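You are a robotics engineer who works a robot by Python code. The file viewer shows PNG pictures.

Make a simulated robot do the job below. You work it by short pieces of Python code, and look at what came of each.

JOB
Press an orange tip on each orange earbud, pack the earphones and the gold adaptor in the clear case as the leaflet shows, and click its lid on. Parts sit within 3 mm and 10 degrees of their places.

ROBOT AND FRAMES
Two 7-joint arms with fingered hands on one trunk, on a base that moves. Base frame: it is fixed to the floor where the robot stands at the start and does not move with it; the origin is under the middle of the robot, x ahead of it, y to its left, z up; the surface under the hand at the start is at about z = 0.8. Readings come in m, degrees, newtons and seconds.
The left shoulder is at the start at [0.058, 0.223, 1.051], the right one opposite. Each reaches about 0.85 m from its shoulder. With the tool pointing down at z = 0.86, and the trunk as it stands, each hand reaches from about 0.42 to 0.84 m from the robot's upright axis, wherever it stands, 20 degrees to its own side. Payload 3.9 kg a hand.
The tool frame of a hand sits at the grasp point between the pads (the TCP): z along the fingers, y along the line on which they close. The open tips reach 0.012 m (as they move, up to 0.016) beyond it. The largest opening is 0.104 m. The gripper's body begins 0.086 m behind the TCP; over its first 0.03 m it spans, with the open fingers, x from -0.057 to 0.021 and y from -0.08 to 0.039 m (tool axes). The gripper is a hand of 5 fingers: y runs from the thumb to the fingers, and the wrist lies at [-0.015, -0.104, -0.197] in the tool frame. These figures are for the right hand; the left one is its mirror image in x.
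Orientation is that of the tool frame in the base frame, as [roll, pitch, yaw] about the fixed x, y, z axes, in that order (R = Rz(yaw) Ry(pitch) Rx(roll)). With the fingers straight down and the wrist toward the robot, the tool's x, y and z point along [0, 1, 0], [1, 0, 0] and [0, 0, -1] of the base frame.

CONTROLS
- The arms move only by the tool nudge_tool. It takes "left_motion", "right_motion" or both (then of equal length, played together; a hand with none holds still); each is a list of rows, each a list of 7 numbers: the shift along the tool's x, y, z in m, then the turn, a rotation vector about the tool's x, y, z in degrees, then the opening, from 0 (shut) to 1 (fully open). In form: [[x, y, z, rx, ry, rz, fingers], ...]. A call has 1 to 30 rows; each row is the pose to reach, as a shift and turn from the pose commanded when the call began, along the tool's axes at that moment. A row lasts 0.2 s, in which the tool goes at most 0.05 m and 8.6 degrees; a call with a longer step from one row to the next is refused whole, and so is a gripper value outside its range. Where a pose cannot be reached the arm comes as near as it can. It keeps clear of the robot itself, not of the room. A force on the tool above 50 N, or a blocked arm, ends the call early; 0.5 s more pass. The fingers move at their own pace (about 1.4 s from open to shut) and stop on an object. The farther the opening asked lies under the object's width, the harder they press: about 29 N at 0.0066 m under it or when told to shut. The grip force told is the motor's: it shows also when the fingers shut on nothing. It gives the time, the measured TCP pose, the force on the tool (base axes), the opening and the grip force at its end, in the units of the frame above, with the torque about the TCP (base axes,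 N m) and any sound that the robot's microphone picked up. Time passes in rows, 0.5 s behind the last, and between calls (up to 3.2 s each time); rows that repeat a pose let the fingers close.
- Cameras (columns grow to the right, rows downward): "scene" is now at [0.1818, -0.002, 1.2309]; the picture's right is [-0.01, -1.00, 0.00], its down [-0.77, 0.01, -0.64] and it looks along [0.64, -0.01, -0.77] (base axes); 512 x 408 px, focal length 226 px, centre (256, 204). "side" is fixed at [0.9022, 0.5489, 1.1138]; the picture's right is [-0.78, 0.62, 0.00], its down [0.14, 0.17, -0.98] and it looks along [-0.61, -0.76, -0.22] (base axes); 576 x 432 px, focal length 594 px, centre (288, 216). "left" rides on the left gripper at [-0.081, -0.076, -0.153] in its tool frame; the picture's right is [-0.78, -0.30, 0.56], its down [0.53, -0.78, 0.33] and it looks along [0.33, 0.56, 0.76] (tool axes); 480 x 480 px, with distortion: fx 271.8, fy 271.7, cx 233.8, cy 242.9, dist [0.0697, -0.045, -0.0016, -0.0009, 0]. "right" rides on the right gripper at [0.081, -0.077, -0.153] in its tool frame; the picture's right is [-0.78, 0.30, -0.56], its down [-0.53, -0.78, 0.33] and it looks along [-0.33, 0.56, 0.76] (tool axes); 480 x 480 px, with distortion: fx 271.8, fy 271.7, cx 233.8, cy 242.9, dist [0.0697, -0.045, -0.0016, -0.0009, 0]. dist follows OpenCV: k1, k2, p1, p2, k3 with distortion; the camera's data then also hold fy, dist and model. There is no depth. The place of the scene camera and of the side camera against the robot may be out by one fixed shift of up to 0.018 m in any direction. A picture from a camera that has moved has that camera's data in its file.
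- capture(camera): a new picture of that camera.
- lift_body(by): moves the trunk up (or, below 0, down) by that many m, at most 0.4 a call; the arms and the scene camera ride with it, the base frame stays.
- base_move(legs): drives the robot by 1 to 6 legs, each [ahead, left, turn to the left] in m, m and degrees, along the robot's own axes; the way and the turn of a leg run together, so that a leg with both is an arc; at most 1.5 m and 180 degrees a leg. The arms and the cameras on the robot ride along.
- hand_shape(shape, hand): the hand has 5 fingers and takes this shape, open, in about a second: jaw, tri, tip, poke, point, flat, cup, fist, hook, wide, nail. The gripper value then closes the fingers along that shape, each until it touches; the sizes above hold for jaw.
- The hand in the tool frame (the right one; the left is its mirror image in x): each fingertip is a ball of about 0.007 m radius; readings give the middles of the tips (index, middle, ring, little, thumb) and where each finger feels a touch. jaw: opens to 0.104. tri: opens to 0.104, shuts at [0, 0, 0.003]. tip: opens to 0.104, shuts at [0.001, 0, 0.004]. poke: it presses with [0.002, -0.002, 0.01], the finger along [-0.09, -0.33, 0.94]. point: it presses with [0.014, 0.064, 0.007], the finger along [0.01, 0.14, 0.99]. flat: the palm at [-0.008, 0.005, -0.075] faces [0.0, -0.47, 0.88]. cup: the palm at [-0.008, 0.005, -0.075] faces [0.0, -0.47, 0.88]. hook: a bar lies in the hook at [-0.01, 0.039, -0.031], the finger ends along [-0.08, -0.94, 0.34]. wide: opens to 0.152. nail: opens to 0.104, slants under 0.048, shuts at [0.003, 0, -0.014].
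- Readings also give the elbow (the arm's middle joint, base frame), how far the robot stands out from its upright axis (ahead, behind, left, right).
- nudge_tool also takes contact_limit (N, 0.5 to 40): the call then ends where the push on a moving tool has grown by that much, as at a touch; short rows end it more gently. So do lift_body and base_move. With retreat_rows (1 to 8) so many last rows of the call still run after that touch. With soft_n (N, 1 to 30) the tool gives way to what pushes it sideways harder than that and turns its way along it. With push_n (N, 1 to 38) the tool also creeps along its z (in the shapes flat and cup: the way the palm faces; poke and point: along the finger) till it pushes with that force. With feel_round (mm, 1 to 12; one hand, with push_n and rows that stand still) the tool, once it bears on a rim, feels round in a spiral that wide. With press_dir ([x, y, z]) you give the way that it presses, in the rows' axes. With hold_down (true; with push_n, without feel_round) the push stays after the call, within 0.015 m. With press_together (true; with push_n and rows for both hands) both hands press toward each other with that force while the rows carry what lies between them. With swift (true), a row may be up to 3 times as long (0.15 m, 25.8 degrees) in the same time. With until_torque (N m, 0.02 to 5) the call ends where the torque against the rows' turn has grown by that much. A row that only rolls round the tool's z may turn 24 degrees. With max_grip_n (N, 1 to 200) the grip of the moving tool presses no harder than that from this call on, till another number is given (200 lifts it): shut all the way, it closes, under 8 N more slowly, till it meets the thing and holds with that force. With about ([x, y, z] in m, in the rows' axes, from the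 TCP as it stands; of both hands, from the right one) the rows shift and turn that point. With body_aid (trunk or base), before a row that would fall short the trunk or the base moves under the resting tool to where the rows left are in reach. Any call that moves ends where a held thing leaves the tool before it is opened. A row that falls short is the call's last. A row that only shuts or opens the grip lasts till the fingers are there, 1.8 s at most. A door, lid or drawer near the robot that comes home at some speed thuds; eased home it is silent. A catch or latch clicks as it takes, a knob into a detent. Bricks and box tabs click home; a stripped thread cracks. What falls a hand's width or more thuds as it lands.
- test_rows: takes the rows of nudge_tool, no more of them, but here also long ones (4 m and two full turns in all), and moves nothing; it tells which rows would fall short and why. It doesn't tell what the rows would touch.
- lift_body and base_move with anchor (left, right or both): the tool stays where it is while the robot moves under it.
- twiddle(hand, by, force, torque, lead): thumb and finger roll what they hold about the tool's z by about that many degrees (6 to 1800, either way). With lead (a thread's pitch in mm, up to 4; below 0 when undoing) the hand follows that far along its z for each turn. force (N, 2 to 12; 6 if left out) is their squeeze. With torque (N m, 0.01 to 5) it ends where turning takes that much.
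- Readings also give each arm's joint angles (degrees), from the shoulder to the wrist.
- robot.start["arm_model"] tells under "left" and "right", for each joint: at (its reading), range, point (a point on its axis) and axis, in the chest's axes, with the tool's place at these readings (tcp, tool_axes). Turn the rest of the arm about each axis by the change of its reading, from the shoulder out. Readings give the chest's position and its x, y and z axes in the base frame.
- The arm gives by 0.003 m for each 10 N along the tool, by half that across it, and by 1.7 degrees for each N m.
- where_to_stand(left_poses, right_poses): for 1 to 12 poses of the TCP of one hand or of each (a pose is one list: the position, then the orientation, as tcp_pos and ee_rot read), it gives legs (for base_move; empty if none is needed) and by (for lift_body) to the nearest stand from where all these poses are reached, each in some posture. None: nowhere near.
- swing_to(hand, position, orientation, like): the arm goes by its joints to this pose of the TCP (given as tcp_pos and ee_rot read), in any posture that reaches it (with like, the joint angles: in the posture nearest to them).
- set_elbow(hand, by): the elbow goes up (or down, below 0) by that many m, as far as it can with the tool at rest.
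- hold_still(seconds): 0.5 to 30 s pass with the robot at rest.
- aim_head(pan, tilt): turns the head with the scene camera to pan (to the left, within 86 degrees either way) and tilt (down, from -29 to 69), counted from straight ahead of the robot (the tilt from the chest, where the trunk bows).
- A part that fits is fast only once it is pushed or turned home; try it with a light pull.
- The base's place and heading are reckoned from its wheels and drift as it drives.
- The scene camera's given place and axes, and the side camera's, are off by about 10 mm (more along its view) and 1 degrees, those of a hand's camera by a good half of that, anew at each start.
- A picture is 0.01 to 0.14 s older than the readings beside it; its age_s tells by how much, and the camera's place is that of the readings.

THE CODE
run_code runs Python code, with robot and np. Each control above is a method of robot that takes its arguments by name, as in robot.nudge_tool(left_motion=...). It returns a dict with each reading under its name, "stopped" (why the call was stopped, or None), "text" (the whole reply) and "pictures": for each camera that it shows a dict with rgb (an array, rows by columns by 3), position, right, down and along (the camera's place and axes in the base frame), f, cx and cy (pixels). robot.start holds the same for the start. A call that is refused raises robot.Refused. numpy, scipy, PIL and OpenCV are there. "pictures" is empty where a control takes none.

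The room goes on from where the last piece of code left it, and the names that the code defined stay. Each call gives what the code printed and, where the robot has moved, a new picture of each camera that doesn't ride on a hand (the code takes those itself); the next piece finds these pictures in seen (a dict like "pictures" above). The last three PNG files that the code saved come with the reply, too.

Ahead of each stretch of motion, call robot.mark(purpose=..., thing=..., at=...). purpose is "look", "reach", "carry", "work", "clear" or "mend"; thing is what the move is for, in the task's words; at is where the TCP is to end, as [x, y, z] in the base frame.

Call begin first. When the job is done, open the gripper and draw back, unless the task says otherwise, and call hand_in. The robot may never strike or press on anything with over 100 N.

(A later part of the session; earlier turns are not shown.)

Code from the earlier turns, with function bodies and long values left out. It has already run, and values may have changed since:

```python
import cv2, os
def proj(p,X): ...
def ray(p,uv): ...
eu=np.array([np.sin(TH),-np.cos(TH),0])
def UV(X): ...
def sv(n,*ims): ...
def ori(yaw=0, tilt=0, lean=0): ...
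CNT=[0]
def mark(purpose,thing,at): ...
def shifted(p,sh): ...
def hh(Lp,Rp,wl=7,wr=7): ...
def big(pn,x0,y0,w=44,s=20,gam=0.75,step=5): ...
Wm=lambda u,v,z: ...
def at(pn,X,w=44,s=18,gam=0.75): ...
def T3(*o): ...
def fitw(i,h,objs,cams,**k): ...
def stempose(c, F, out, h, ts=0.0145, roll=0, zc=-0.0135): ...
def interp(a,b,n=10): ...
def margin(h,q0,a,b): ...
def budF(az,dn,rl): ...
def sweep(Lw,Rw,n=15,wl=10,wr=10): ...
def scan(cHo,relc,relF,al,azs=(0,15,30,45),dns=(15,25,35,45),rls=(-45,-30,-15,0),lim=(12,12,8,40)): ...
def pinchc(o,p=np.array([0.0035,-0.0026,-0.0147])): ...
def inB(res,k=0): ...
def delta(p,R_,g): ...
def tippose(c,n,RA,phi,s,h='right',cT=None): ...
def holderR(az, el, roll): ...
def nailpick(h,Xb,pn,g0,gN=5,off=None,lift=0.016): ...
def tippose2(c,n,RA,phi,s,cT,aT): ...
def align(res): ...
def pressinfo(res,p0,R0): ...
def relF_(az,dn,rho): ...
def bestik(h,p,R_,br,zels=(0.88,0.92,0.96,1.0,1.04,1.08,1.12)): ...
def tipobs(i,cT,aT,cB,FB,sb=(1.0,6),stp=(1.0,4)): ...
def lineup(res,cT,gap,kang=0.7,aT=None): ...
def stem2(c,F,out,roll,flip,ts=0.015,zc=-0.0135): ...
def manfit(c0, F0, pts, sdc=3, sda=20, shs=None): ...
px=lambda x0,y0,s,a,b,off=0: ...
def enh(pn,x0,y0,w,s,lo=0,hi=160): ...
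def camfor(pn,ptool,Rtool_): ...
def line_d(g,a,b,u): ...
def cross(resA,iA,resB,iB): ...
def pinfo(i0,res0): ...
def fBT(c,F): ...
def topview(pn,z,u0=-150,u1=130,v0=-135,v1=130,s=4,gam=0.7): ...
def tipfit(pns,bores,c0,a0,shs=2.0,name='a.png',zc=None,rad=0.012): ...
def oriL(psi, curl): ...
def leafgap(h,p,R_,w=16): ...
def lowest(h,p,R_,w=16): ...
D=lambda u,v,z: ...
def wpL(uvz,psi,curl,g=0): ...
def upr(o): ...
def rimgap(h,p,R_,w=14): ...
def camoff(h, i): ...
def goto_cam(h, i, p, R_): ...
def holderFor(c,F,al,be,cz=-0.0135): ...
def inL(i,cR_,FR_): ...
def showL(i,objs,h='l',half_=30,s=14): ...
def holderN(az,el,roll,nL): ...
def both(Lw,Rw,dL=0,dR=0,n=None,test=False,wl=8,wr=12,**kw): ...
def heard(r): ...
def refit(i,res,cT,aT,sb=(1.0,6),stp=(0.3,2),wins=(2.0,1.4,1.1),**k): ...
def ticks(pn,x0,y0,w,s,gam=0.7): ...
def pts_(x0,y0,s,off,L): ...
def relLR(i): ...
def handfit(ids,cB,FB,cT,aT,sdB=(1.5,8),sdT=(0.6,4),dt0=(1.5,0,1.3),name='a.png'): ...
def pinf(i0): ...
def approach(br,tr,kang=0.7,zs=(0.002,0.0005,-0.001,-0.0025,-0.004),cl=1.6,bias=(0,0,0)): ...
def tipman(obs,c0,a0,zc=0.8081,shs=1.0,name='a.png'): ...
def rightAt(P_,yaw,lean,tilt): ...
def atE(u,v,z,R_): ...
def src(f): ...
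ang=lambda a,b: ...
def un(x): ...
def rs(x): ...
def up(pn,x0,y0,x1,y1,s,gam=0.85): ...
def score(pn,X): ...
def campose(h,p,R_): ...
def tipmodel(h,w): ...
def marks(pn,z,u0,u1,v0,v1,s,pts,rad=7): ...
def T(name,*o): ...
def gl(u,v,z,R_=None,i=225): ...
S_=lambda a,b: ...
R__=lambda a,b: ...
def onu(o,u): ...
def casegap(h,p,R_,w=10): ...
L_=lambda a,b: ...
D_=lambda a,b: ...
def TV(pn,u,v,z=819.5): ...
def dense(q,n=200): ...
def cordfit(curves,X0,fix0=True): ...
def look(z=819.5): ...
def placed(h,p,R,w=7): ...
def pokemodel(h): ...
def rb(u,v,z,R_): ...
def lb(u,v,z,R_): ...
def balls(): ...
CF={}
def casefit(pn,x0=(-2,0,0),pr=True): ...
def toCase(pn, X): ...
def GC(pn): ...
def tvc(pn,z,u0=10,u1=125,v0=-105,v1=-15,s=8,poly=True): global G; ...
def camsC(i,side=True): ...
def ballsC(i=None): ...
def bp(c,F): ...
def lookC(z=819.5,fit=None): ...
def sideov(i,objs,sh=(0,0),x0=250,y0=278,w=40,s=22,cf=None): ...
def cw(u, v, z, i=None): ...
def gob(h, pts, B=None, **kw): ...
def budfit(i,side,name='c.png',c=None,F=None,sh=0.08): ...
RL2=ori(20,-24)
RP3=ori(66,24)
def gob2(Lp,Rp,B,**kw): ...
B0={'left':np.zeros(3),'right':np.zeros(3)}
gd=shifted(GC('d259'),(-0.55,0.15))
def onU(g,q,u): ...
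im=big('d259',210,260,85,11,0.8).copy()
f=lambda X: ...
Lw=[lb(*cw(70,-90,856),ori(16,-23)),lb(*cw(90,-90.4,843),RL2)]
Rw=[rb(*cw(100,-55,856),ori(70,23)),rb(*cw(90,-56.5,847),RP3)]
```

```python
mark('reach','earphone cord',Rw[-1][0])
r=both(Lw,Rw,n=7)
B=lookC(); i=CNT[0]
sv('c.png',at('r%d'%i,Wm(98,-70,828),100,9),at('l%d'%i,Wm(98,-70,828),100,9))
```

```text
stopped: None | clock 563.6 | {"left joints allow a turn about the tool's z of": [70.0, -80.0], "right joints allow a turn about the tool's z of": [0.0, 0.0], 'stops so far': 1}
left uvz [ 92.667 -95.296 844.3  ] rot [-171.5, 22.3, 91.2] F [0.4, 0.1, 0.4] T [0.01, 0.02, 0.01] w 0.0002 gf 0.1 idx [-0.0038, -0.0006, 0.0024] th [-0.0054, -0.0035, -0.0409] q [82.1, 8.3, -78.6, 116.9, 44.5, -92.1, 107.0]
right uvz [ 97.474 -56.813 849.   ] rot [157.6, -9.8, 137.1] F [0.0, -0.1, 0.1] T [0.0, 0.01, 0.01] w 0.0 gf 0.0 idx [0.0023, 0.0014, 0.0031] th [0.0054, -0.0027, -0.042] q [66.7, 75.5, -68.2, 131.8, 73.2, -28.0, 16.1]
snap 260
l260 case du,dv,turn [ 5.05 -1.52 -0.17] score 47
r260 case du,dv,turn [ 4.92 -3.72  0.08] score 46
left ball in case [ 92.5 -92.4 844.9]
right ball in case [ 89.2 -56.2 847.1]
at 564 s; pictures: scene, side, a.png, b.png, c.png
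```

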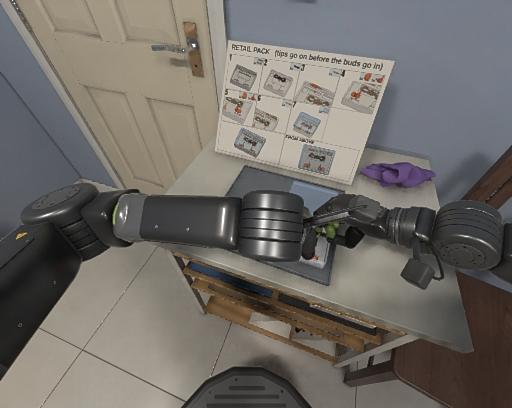

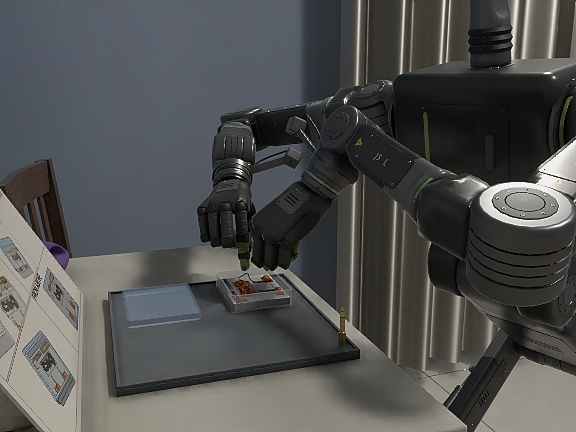

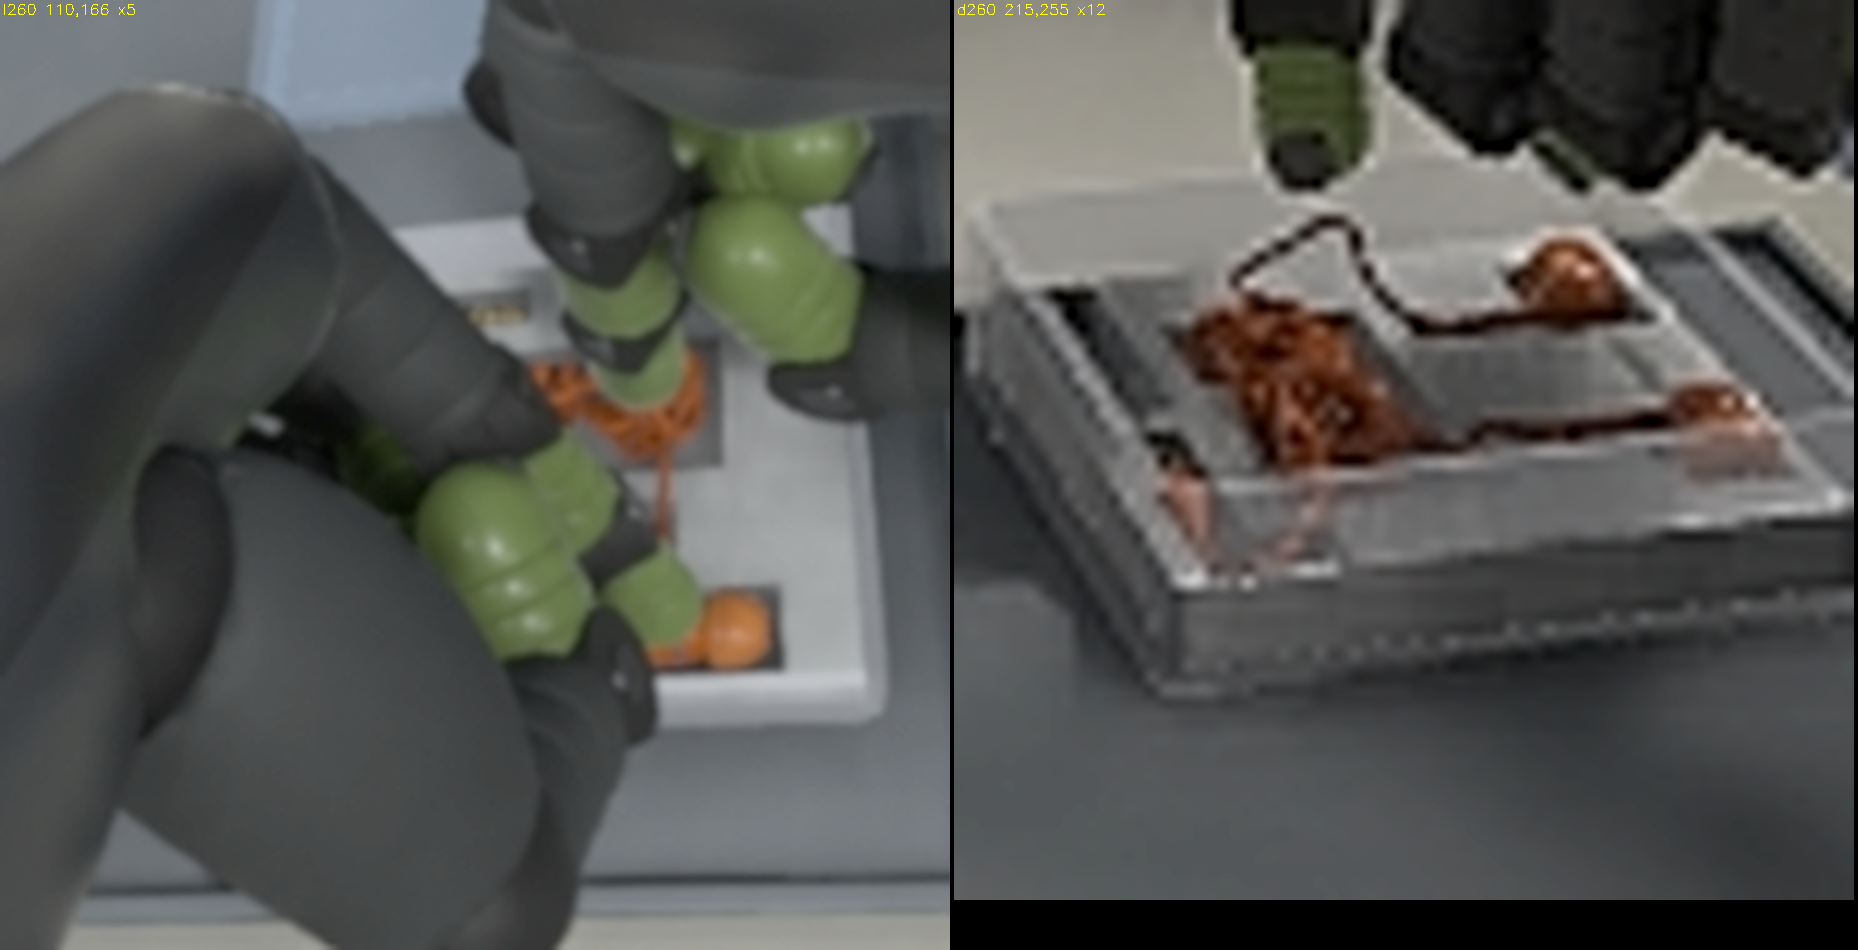

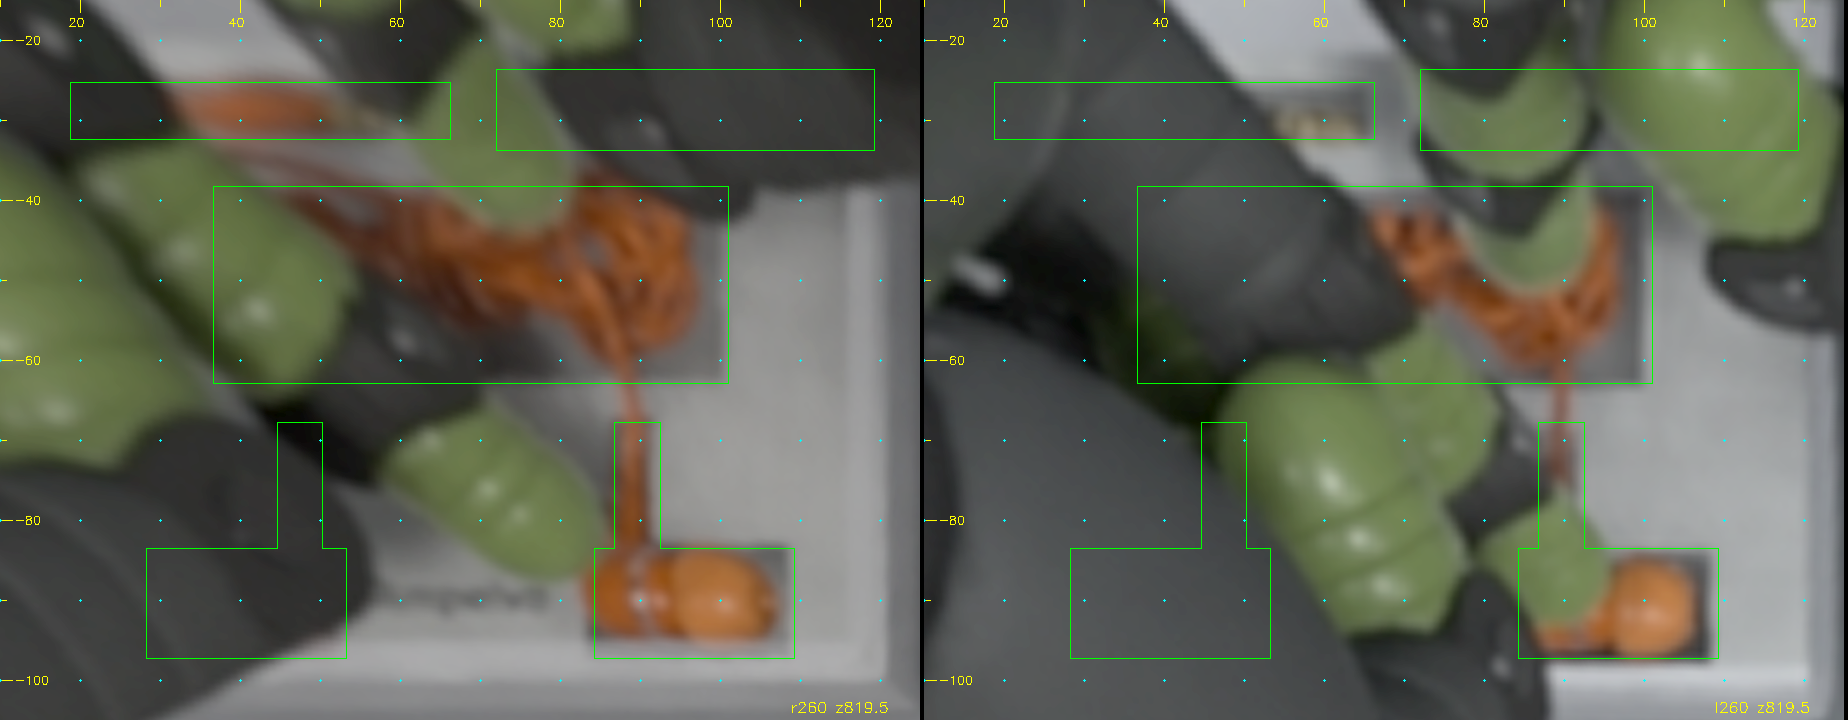

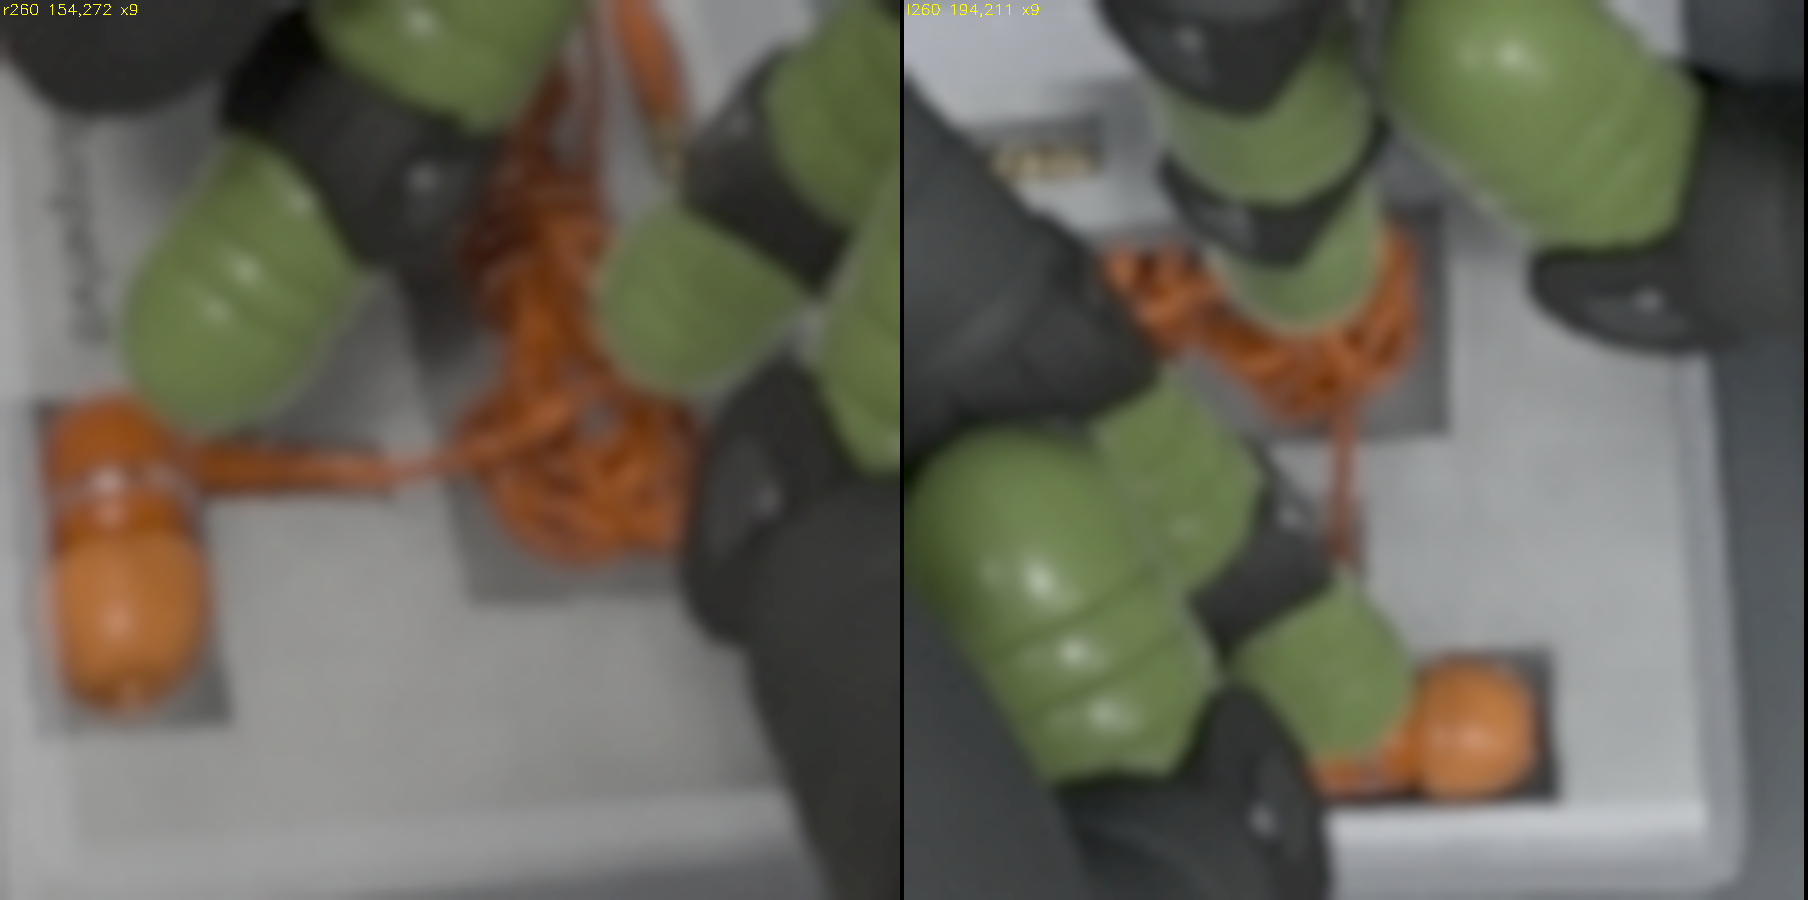

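```python
B['left']=B['left']+[0.7,0,0]
Lp=[(92.5,-91.4,841),(92,-90.8,837.5),(92,-90.8,835.3)]+[(92,-90.8,834.8)]*4
Rp=[(89.8,-56.6,846),(90.3,-57,844.5),(90.6,-57,842.5),(91.5,-57.2,840),(93,-57.5,837.7),(94.7,-57.8,835.7),(96.5,-58,834)]
r=gob2(Lp,Rp,B,contact_limit=1.5,mk=('work','earphone cord'))
B=lookC(); i=CNT[0]
sv('c.png',at('r%d'%i,Wm(98,-70,828),100,9),at('l%d'%i,Wm(98,-70,828),100,9))
```

```text
hands [13. 13. 13. 13. 14. 15. 16.]
stopped: None | clock 565.5 | {"left joints allow a turn about the tool's z of": [70.0, -80.0], "right joints allow a turn about the tool's z of": [0.0, 0.0], 'stops so far': 1}
left uvz [ 91.208 -92.    834.8  ] rot [-171.7, 22.4, 91.1] F [0.2, 0.4, 0.3] T [-0.02, 0.03, -0.03] w 0.0002 gf 0.0 idx [-0.0038, -0.0006, 0.0024] th [-0.0054, -0.0035, -0.0409] q [81.2, 8.7, -79.4, 116.2, 43.3, -90.7, 106.4]
right uvz [101.832 -58.16  836.5  ] rot [157.7, -9.6, 137.0] F [0.4, -0.6, 0.4] T [0.02, 0.0, 0.0] w 0.0 gf 0.0 idx [0.0023, 0.0014, 0.0031] th [0.0054, -0.0027, -0.042] q [64.9, 76.4, -69.1, 131.6, 72.4, -25.9, 14.8]
snap 261
l261 case du,dv,turn [ 5.4  -3.18 -0.13] score 43
r261 case du,dv,turn [ 9.1  -0.99 -0.24] score 24
left ball in case [ 90.5 -88.7 834.6]
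right ball in case [ 89.2 -61.1 835.8]
at 566 s; pictures: scene, side, a.png, b.png, c.png
```

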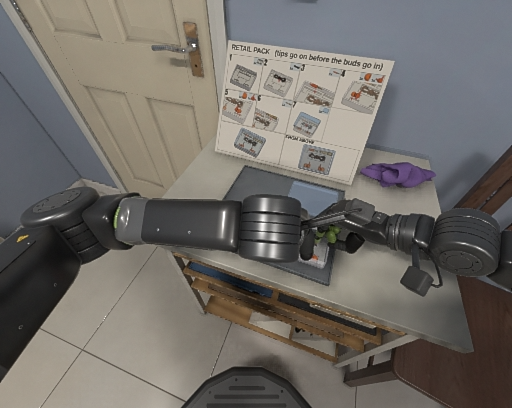

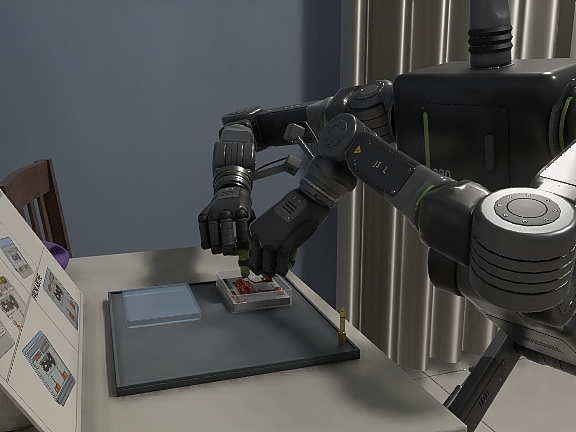

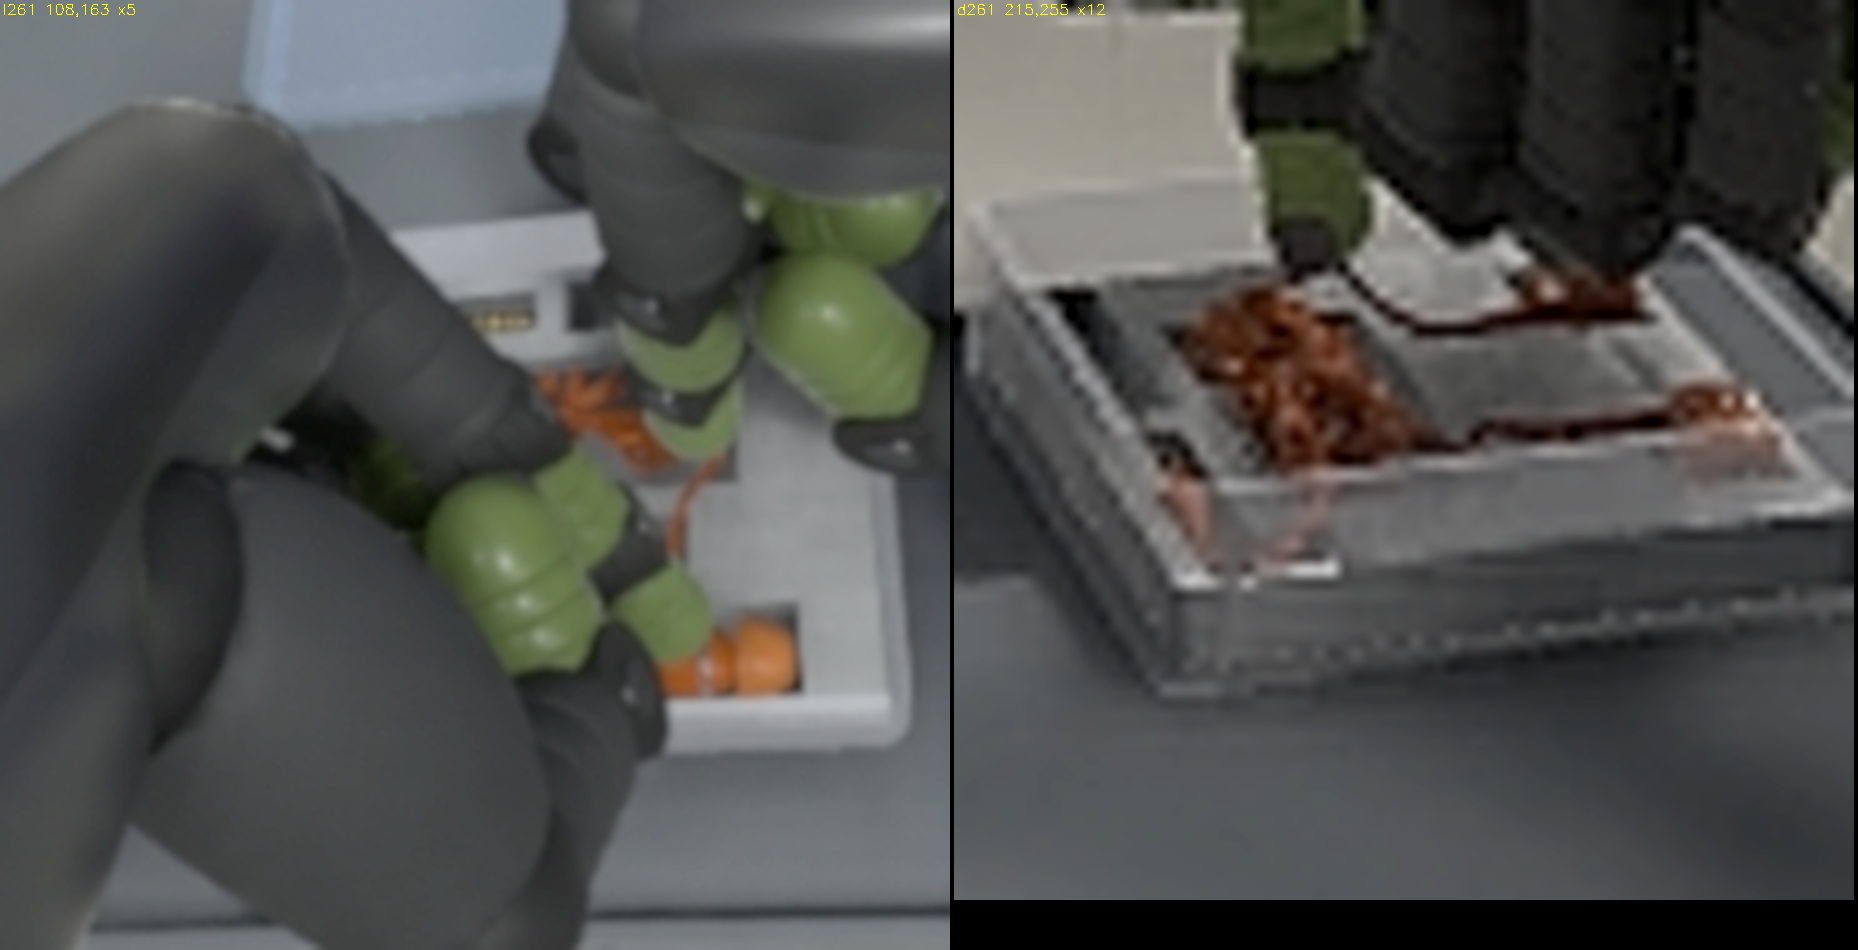

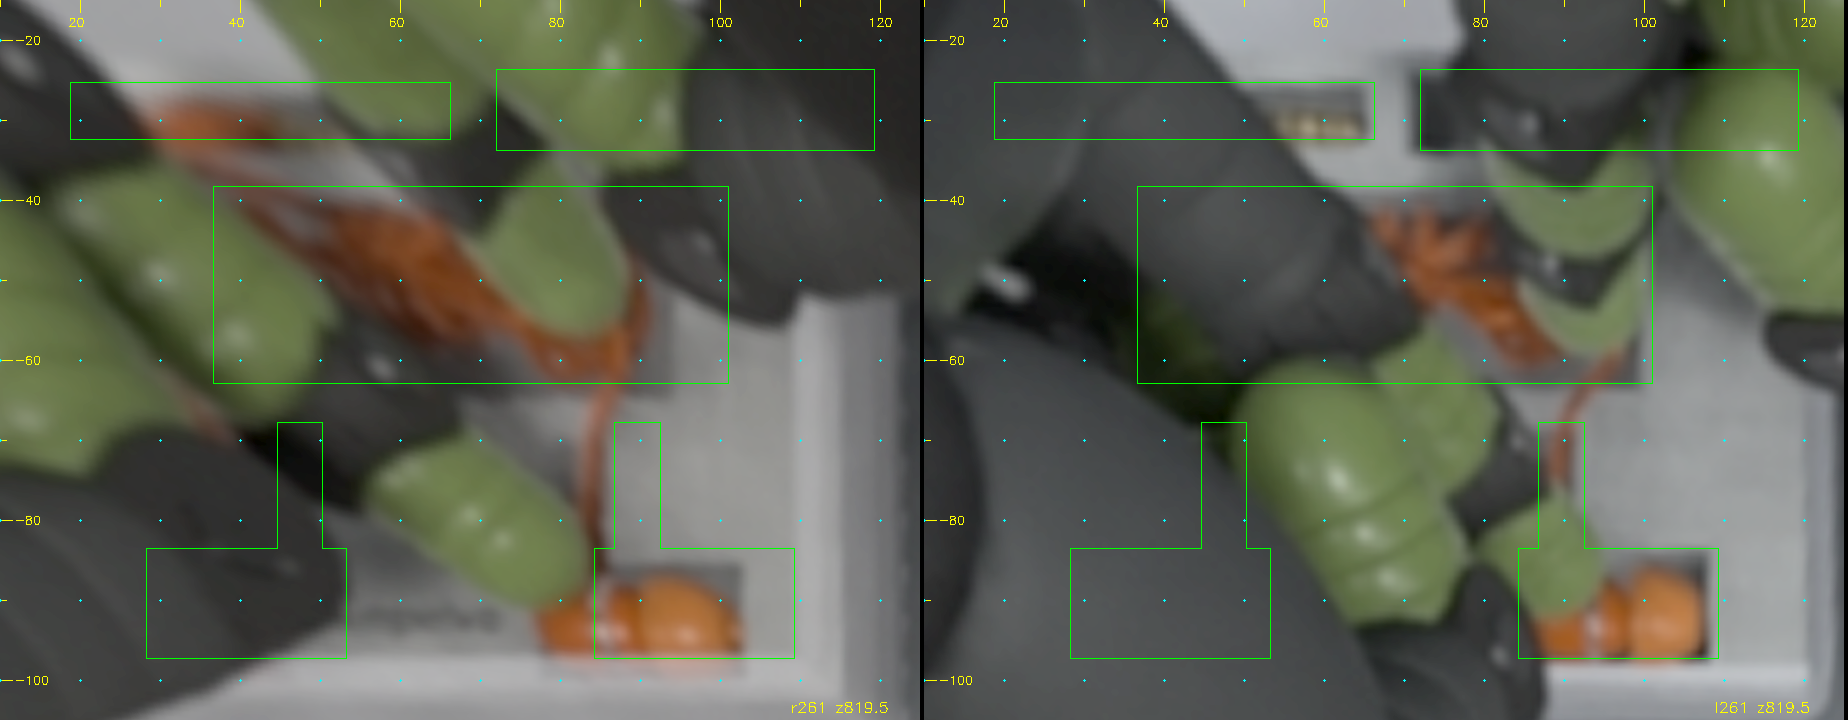

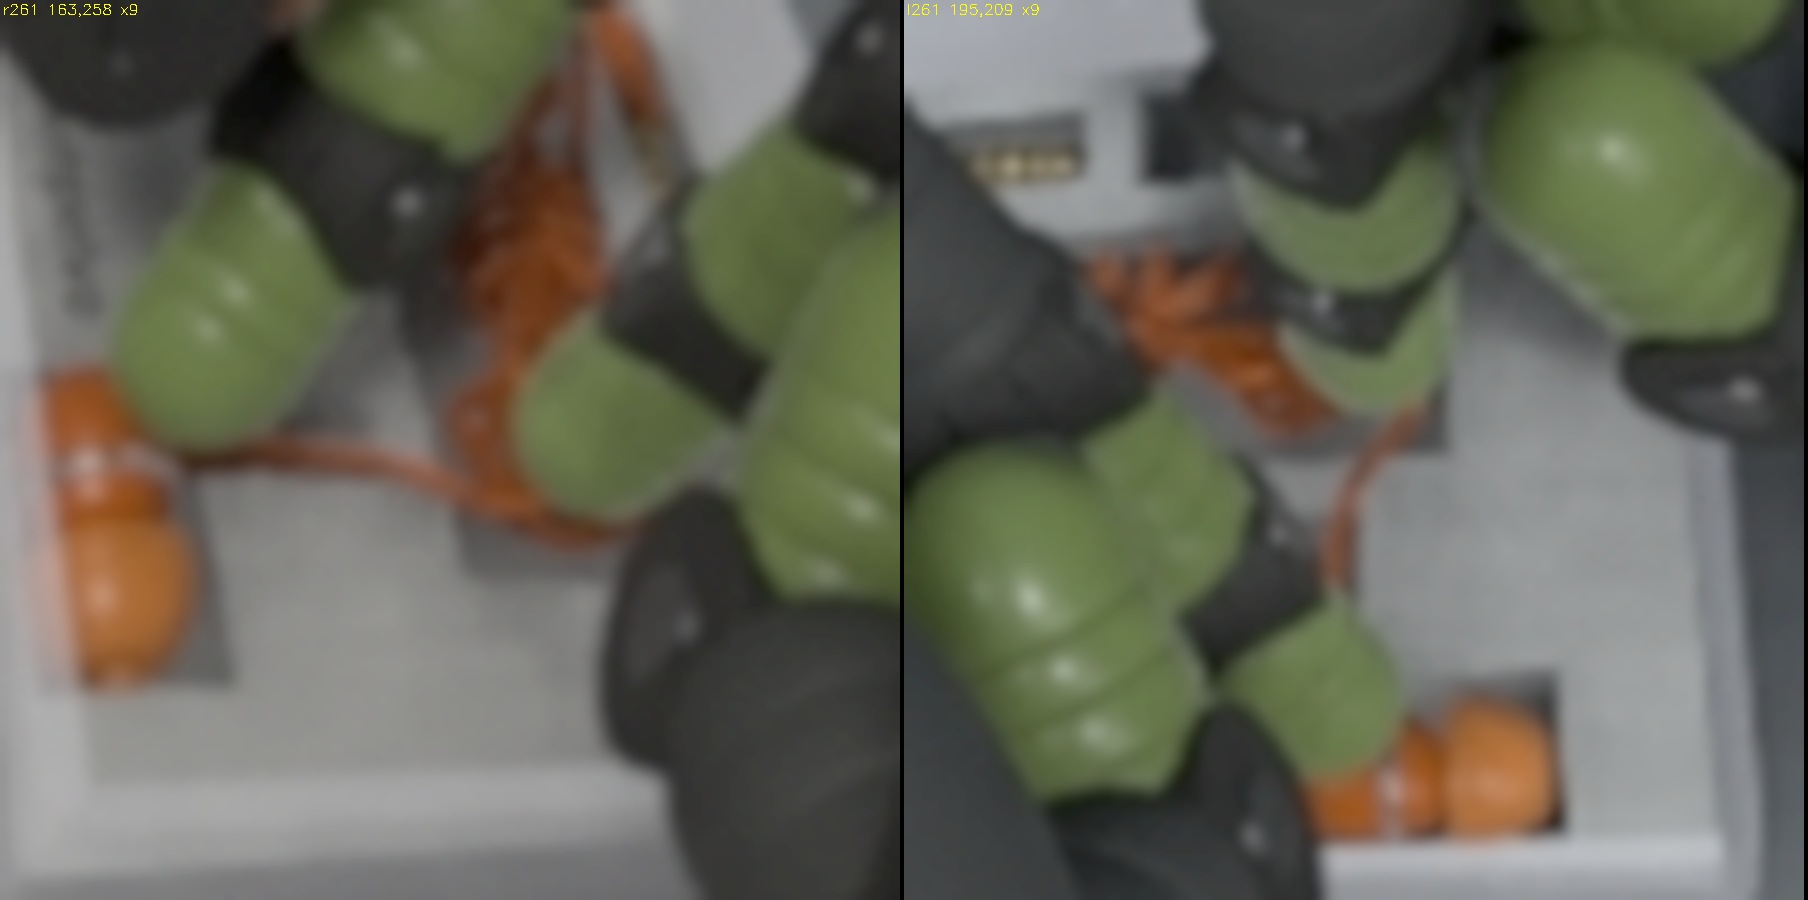

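```python
Lp=[(0.3,-1,0),(0.6,-2,-0.6),(0.6,-2,-1),(0.6,-2,-1)]
Rp=[(0.5,0,-0.6),(1.5,0,-1.4),(2.8,0,-2.1),(4,0,-2.8)]
r=gob2(Lp,Rp,B0,contact_limit=1.5,mk=('work','earphone cord'))
CF['r261']=np.array([3.5,-3.2,-0.2])
B=lookC(); i=CNT[0]
sv('c.png',at('r%d'%i,Wm(98,-70,828),100,9),at('l%d'%i,Wm(98,-70,828),100,9))
```

```text
hands [14. 16. 16. 17.]
stopped: stopped in row 4 (right hand): the force on the tool changed by as much as was asked; the commanded pose now lies on the row's line, as far along as the tool got | clock 567.0 | {'left_touch': [[0.002, 0.0029, 0.0099], None, None, None, None], "left joints allow a turn about the tool's z of": [70.0, -80.0], "right joints allow a turn about the tool's z of": [0.0, 0.0], 'stops so far': 1, 'stopped in row 4 (right hand)': "the force on the tool changed by as much as was asked; the commanded pose now lies on the row's line, as far along as the tool got"}
left uvz [ 90.438 -93.359 834.2  ] rot [-171.7, 22.4, 91.2] F [1.0, 1.1, 0.3] T [-0.02, 0.0, 0.04] w 0.0002 gf 0.0 idx [-0.0021, 0.001, 0.0024] th [-0.0054, -0.0035, -0.0409] q [81.1, 8.7, -79.5, 116.6, 43.2, -91.0, 106.7]
right uvz [106.786 -59.388 836.1  ] rot [157.7, -9.6, 137.0] F [0.0, -0.7, 2.6] T [0.0, -0.03, -0.02] w 0.0 gf 0.1 idx [0.0023, 0.0014, 0.0031] th [0.0054, -0.0027, -0.042] q [64.5, 77.2, -69.2, 131.7, 73.2, -25.1, 13.7]
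snap 262
l262 case du,dv,turn [ 5.75 -3.3  -0.37] score 41
r262 case du,dv,turn [ 4.93 -2.28 -0.38] score 25
left ball in case [ 88.7 -89.4 834. ]
right ball in case [ 97.2 -59.7 833.5]
at 567 s; pictures: scene, side, a.png, b.png, c.png
```

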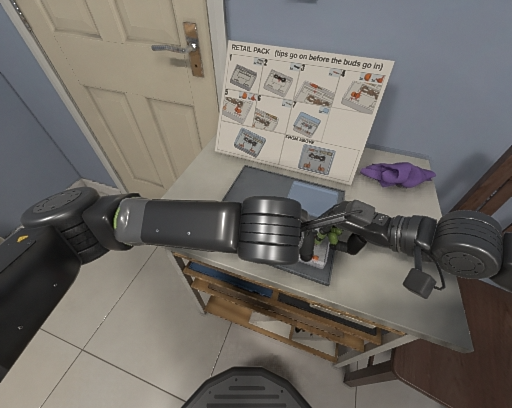

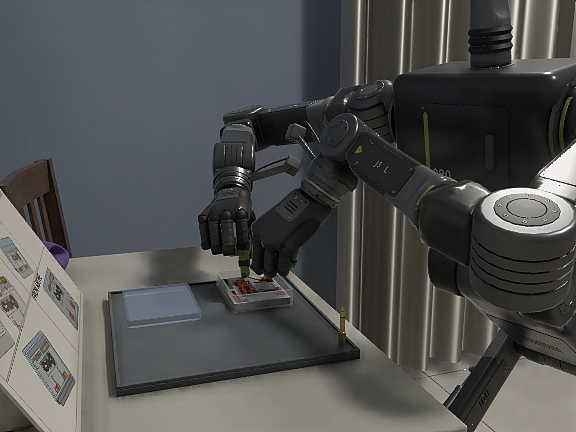

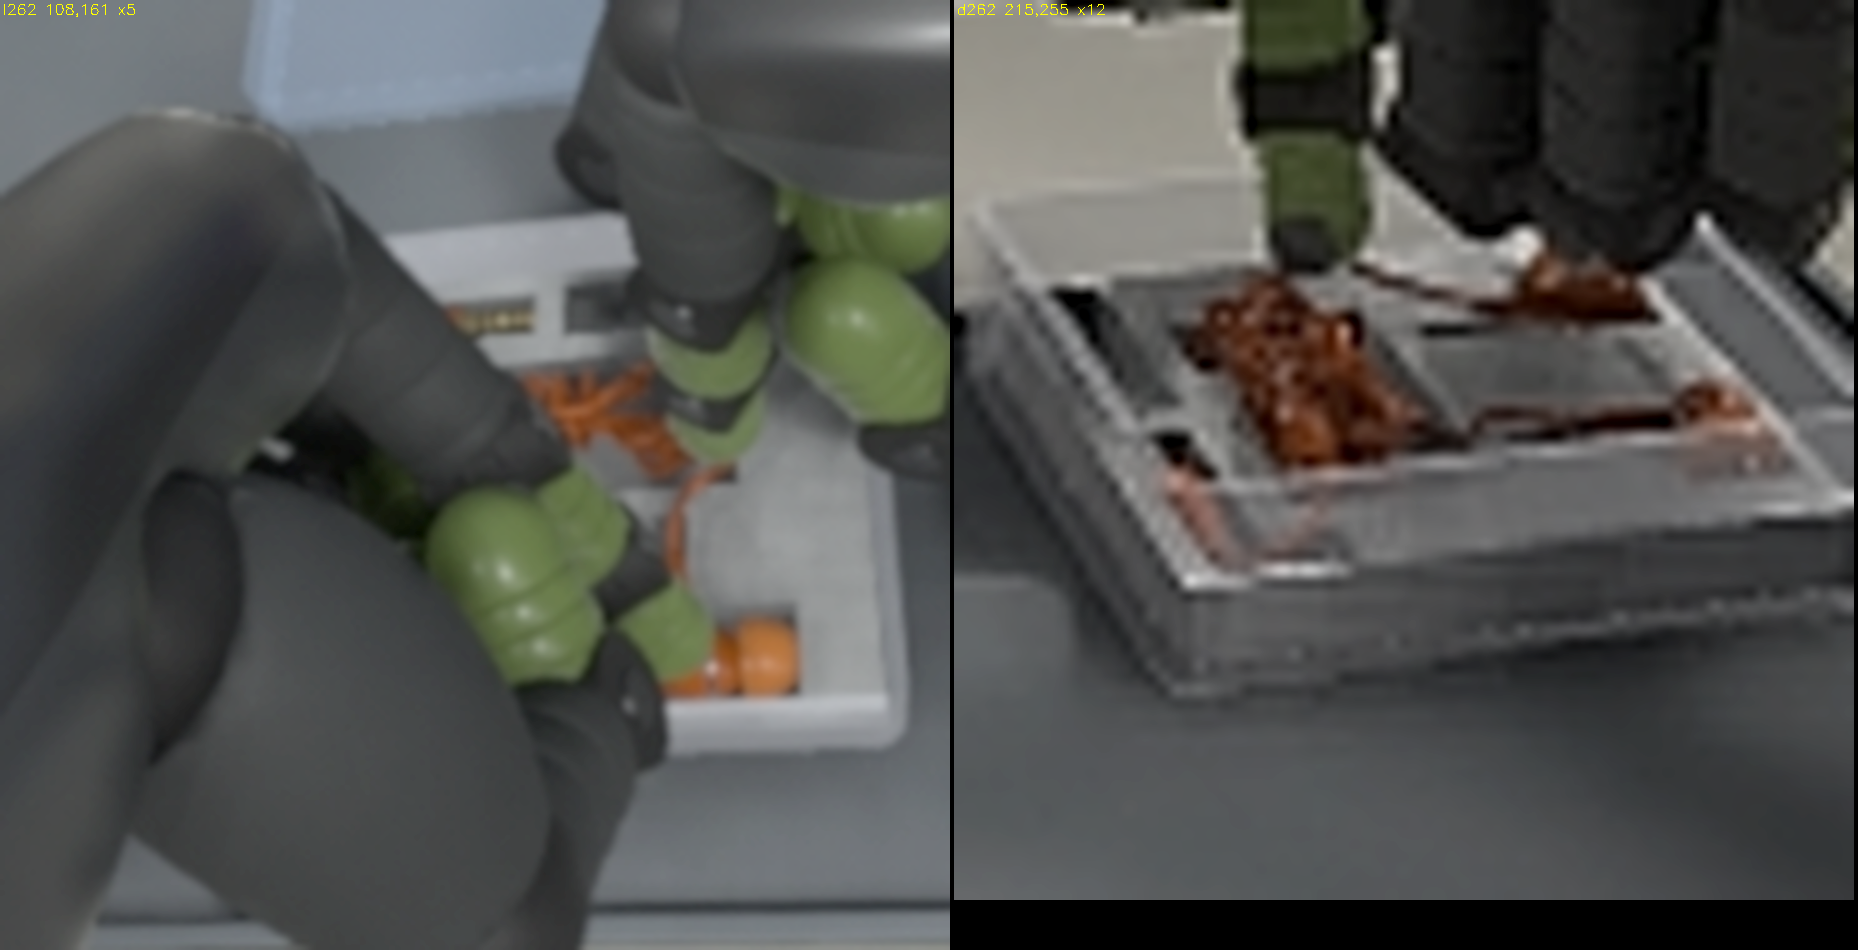

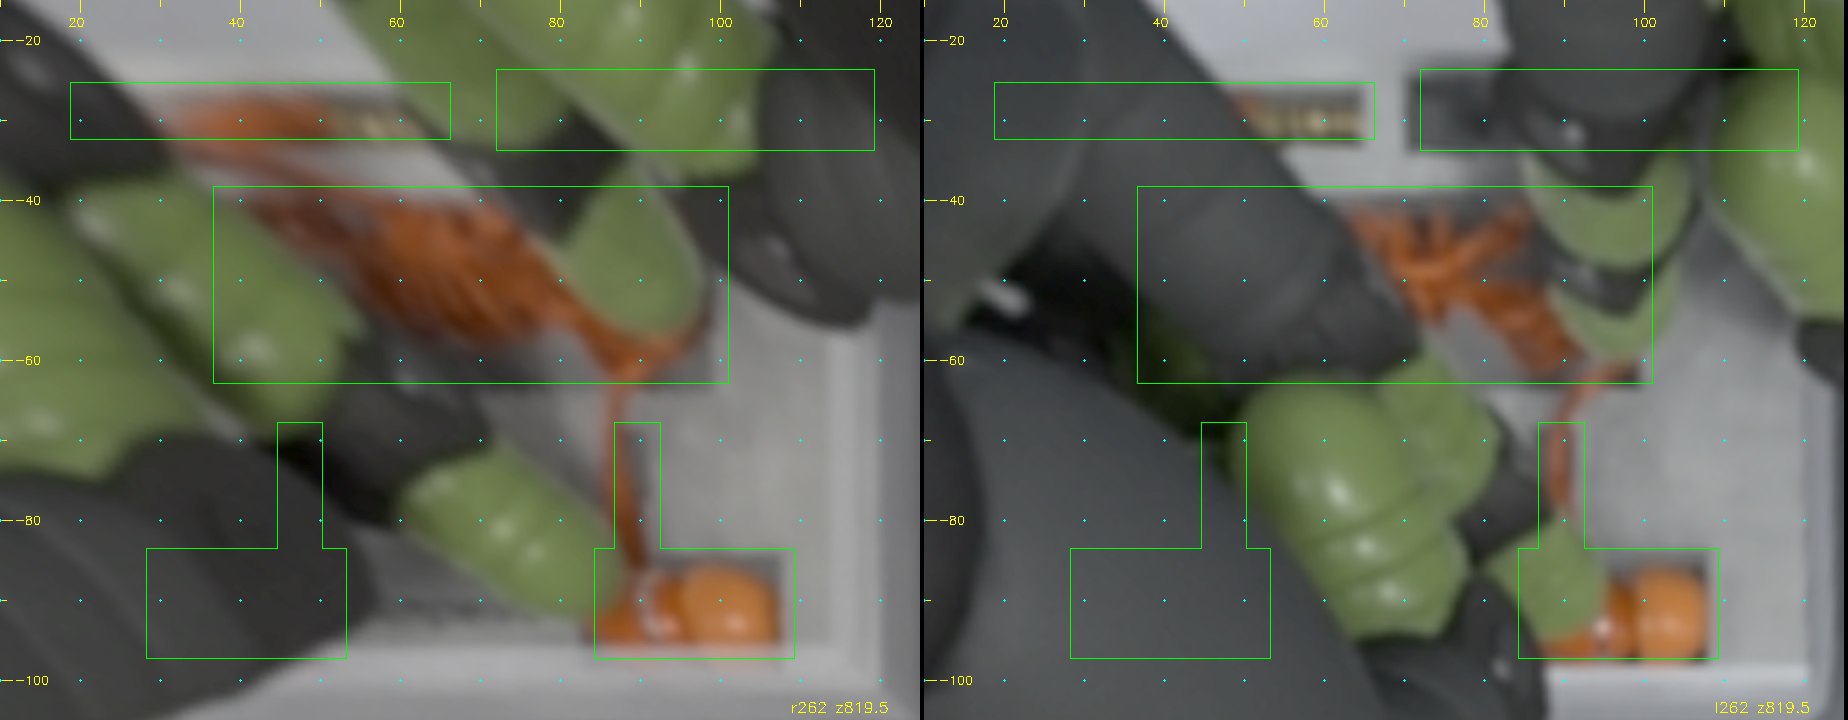

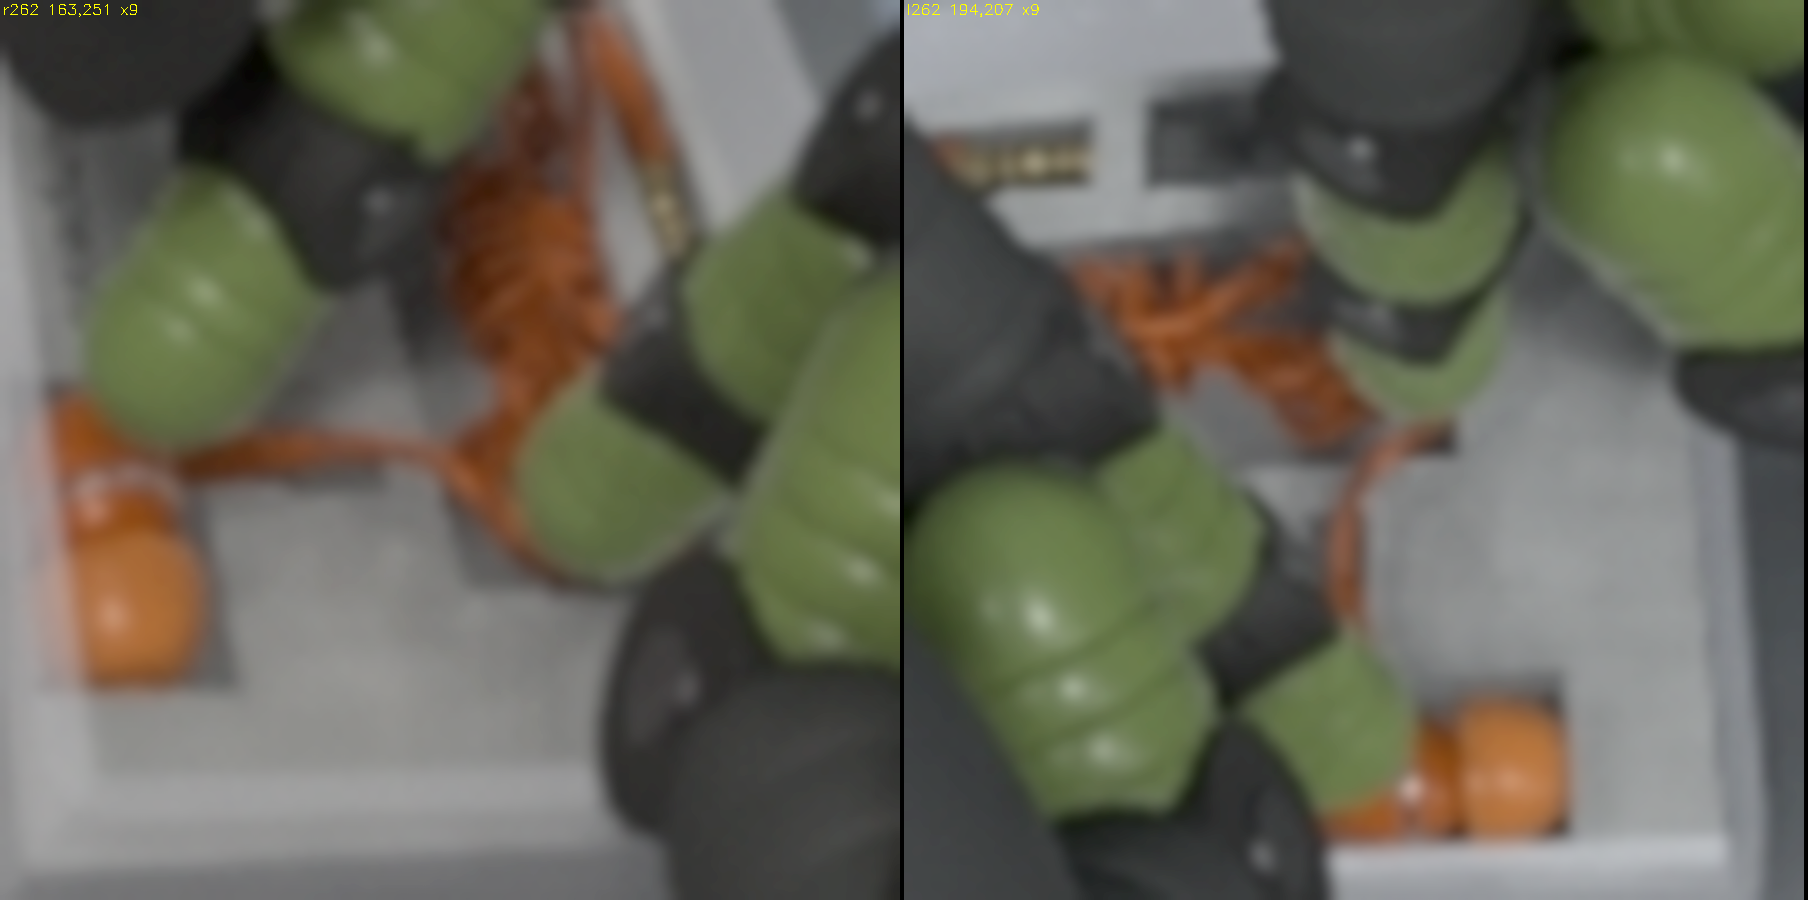

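```python
pts=[(97.2,-59.7,838),(96,-62,844),(93,-66,845)]
r=gob('right',pts,B,mk=('reach','right earbud'))
B=lookC(); i=CNT[0]
sv('c.png',at('r%d'%i,Wm(98,-70,828),100,9),big('d%d'%i,228,262,60,15,0.8))
```

```text
hands [16. 14.  8.] wall [16.6, 19.6, 22.7]
stopped: None | clock 568.4 | {'left_touch': [[0.0036, 0.0021, 0.0095], None, None, None, None], "right joints allow a turn about the tool's z of": [0.0, 0.0], 'stops so far': 1}
right uvz [102.001 -64.831 846.7  ] rot [157.7, -9.6, 137.0] F [-0.4, 0.9, 0.4] T [0.0, 0.0, 0.05] w 0.0 gf 0.1 idx [0.0019, 0.0004, 0.0034] th [0.0054, -0.0027, -0.042] q [65.5, 76.9, -68.0, 133.4, 71.9, -27.2, 16.9]
snap 263
l263 case du,dv,turn [ 5.67 -3.7  -0.33] score 37
r263 case du,dv,turn [ 4.96 -2.25 -0.18] score 26
left ball in case [ 89.4 -90.8 833.3]
right ball in case [ 95.2 -64.6 845.5]
at 569 s; pictures: scene, side, a.png, b.png, c.png
```

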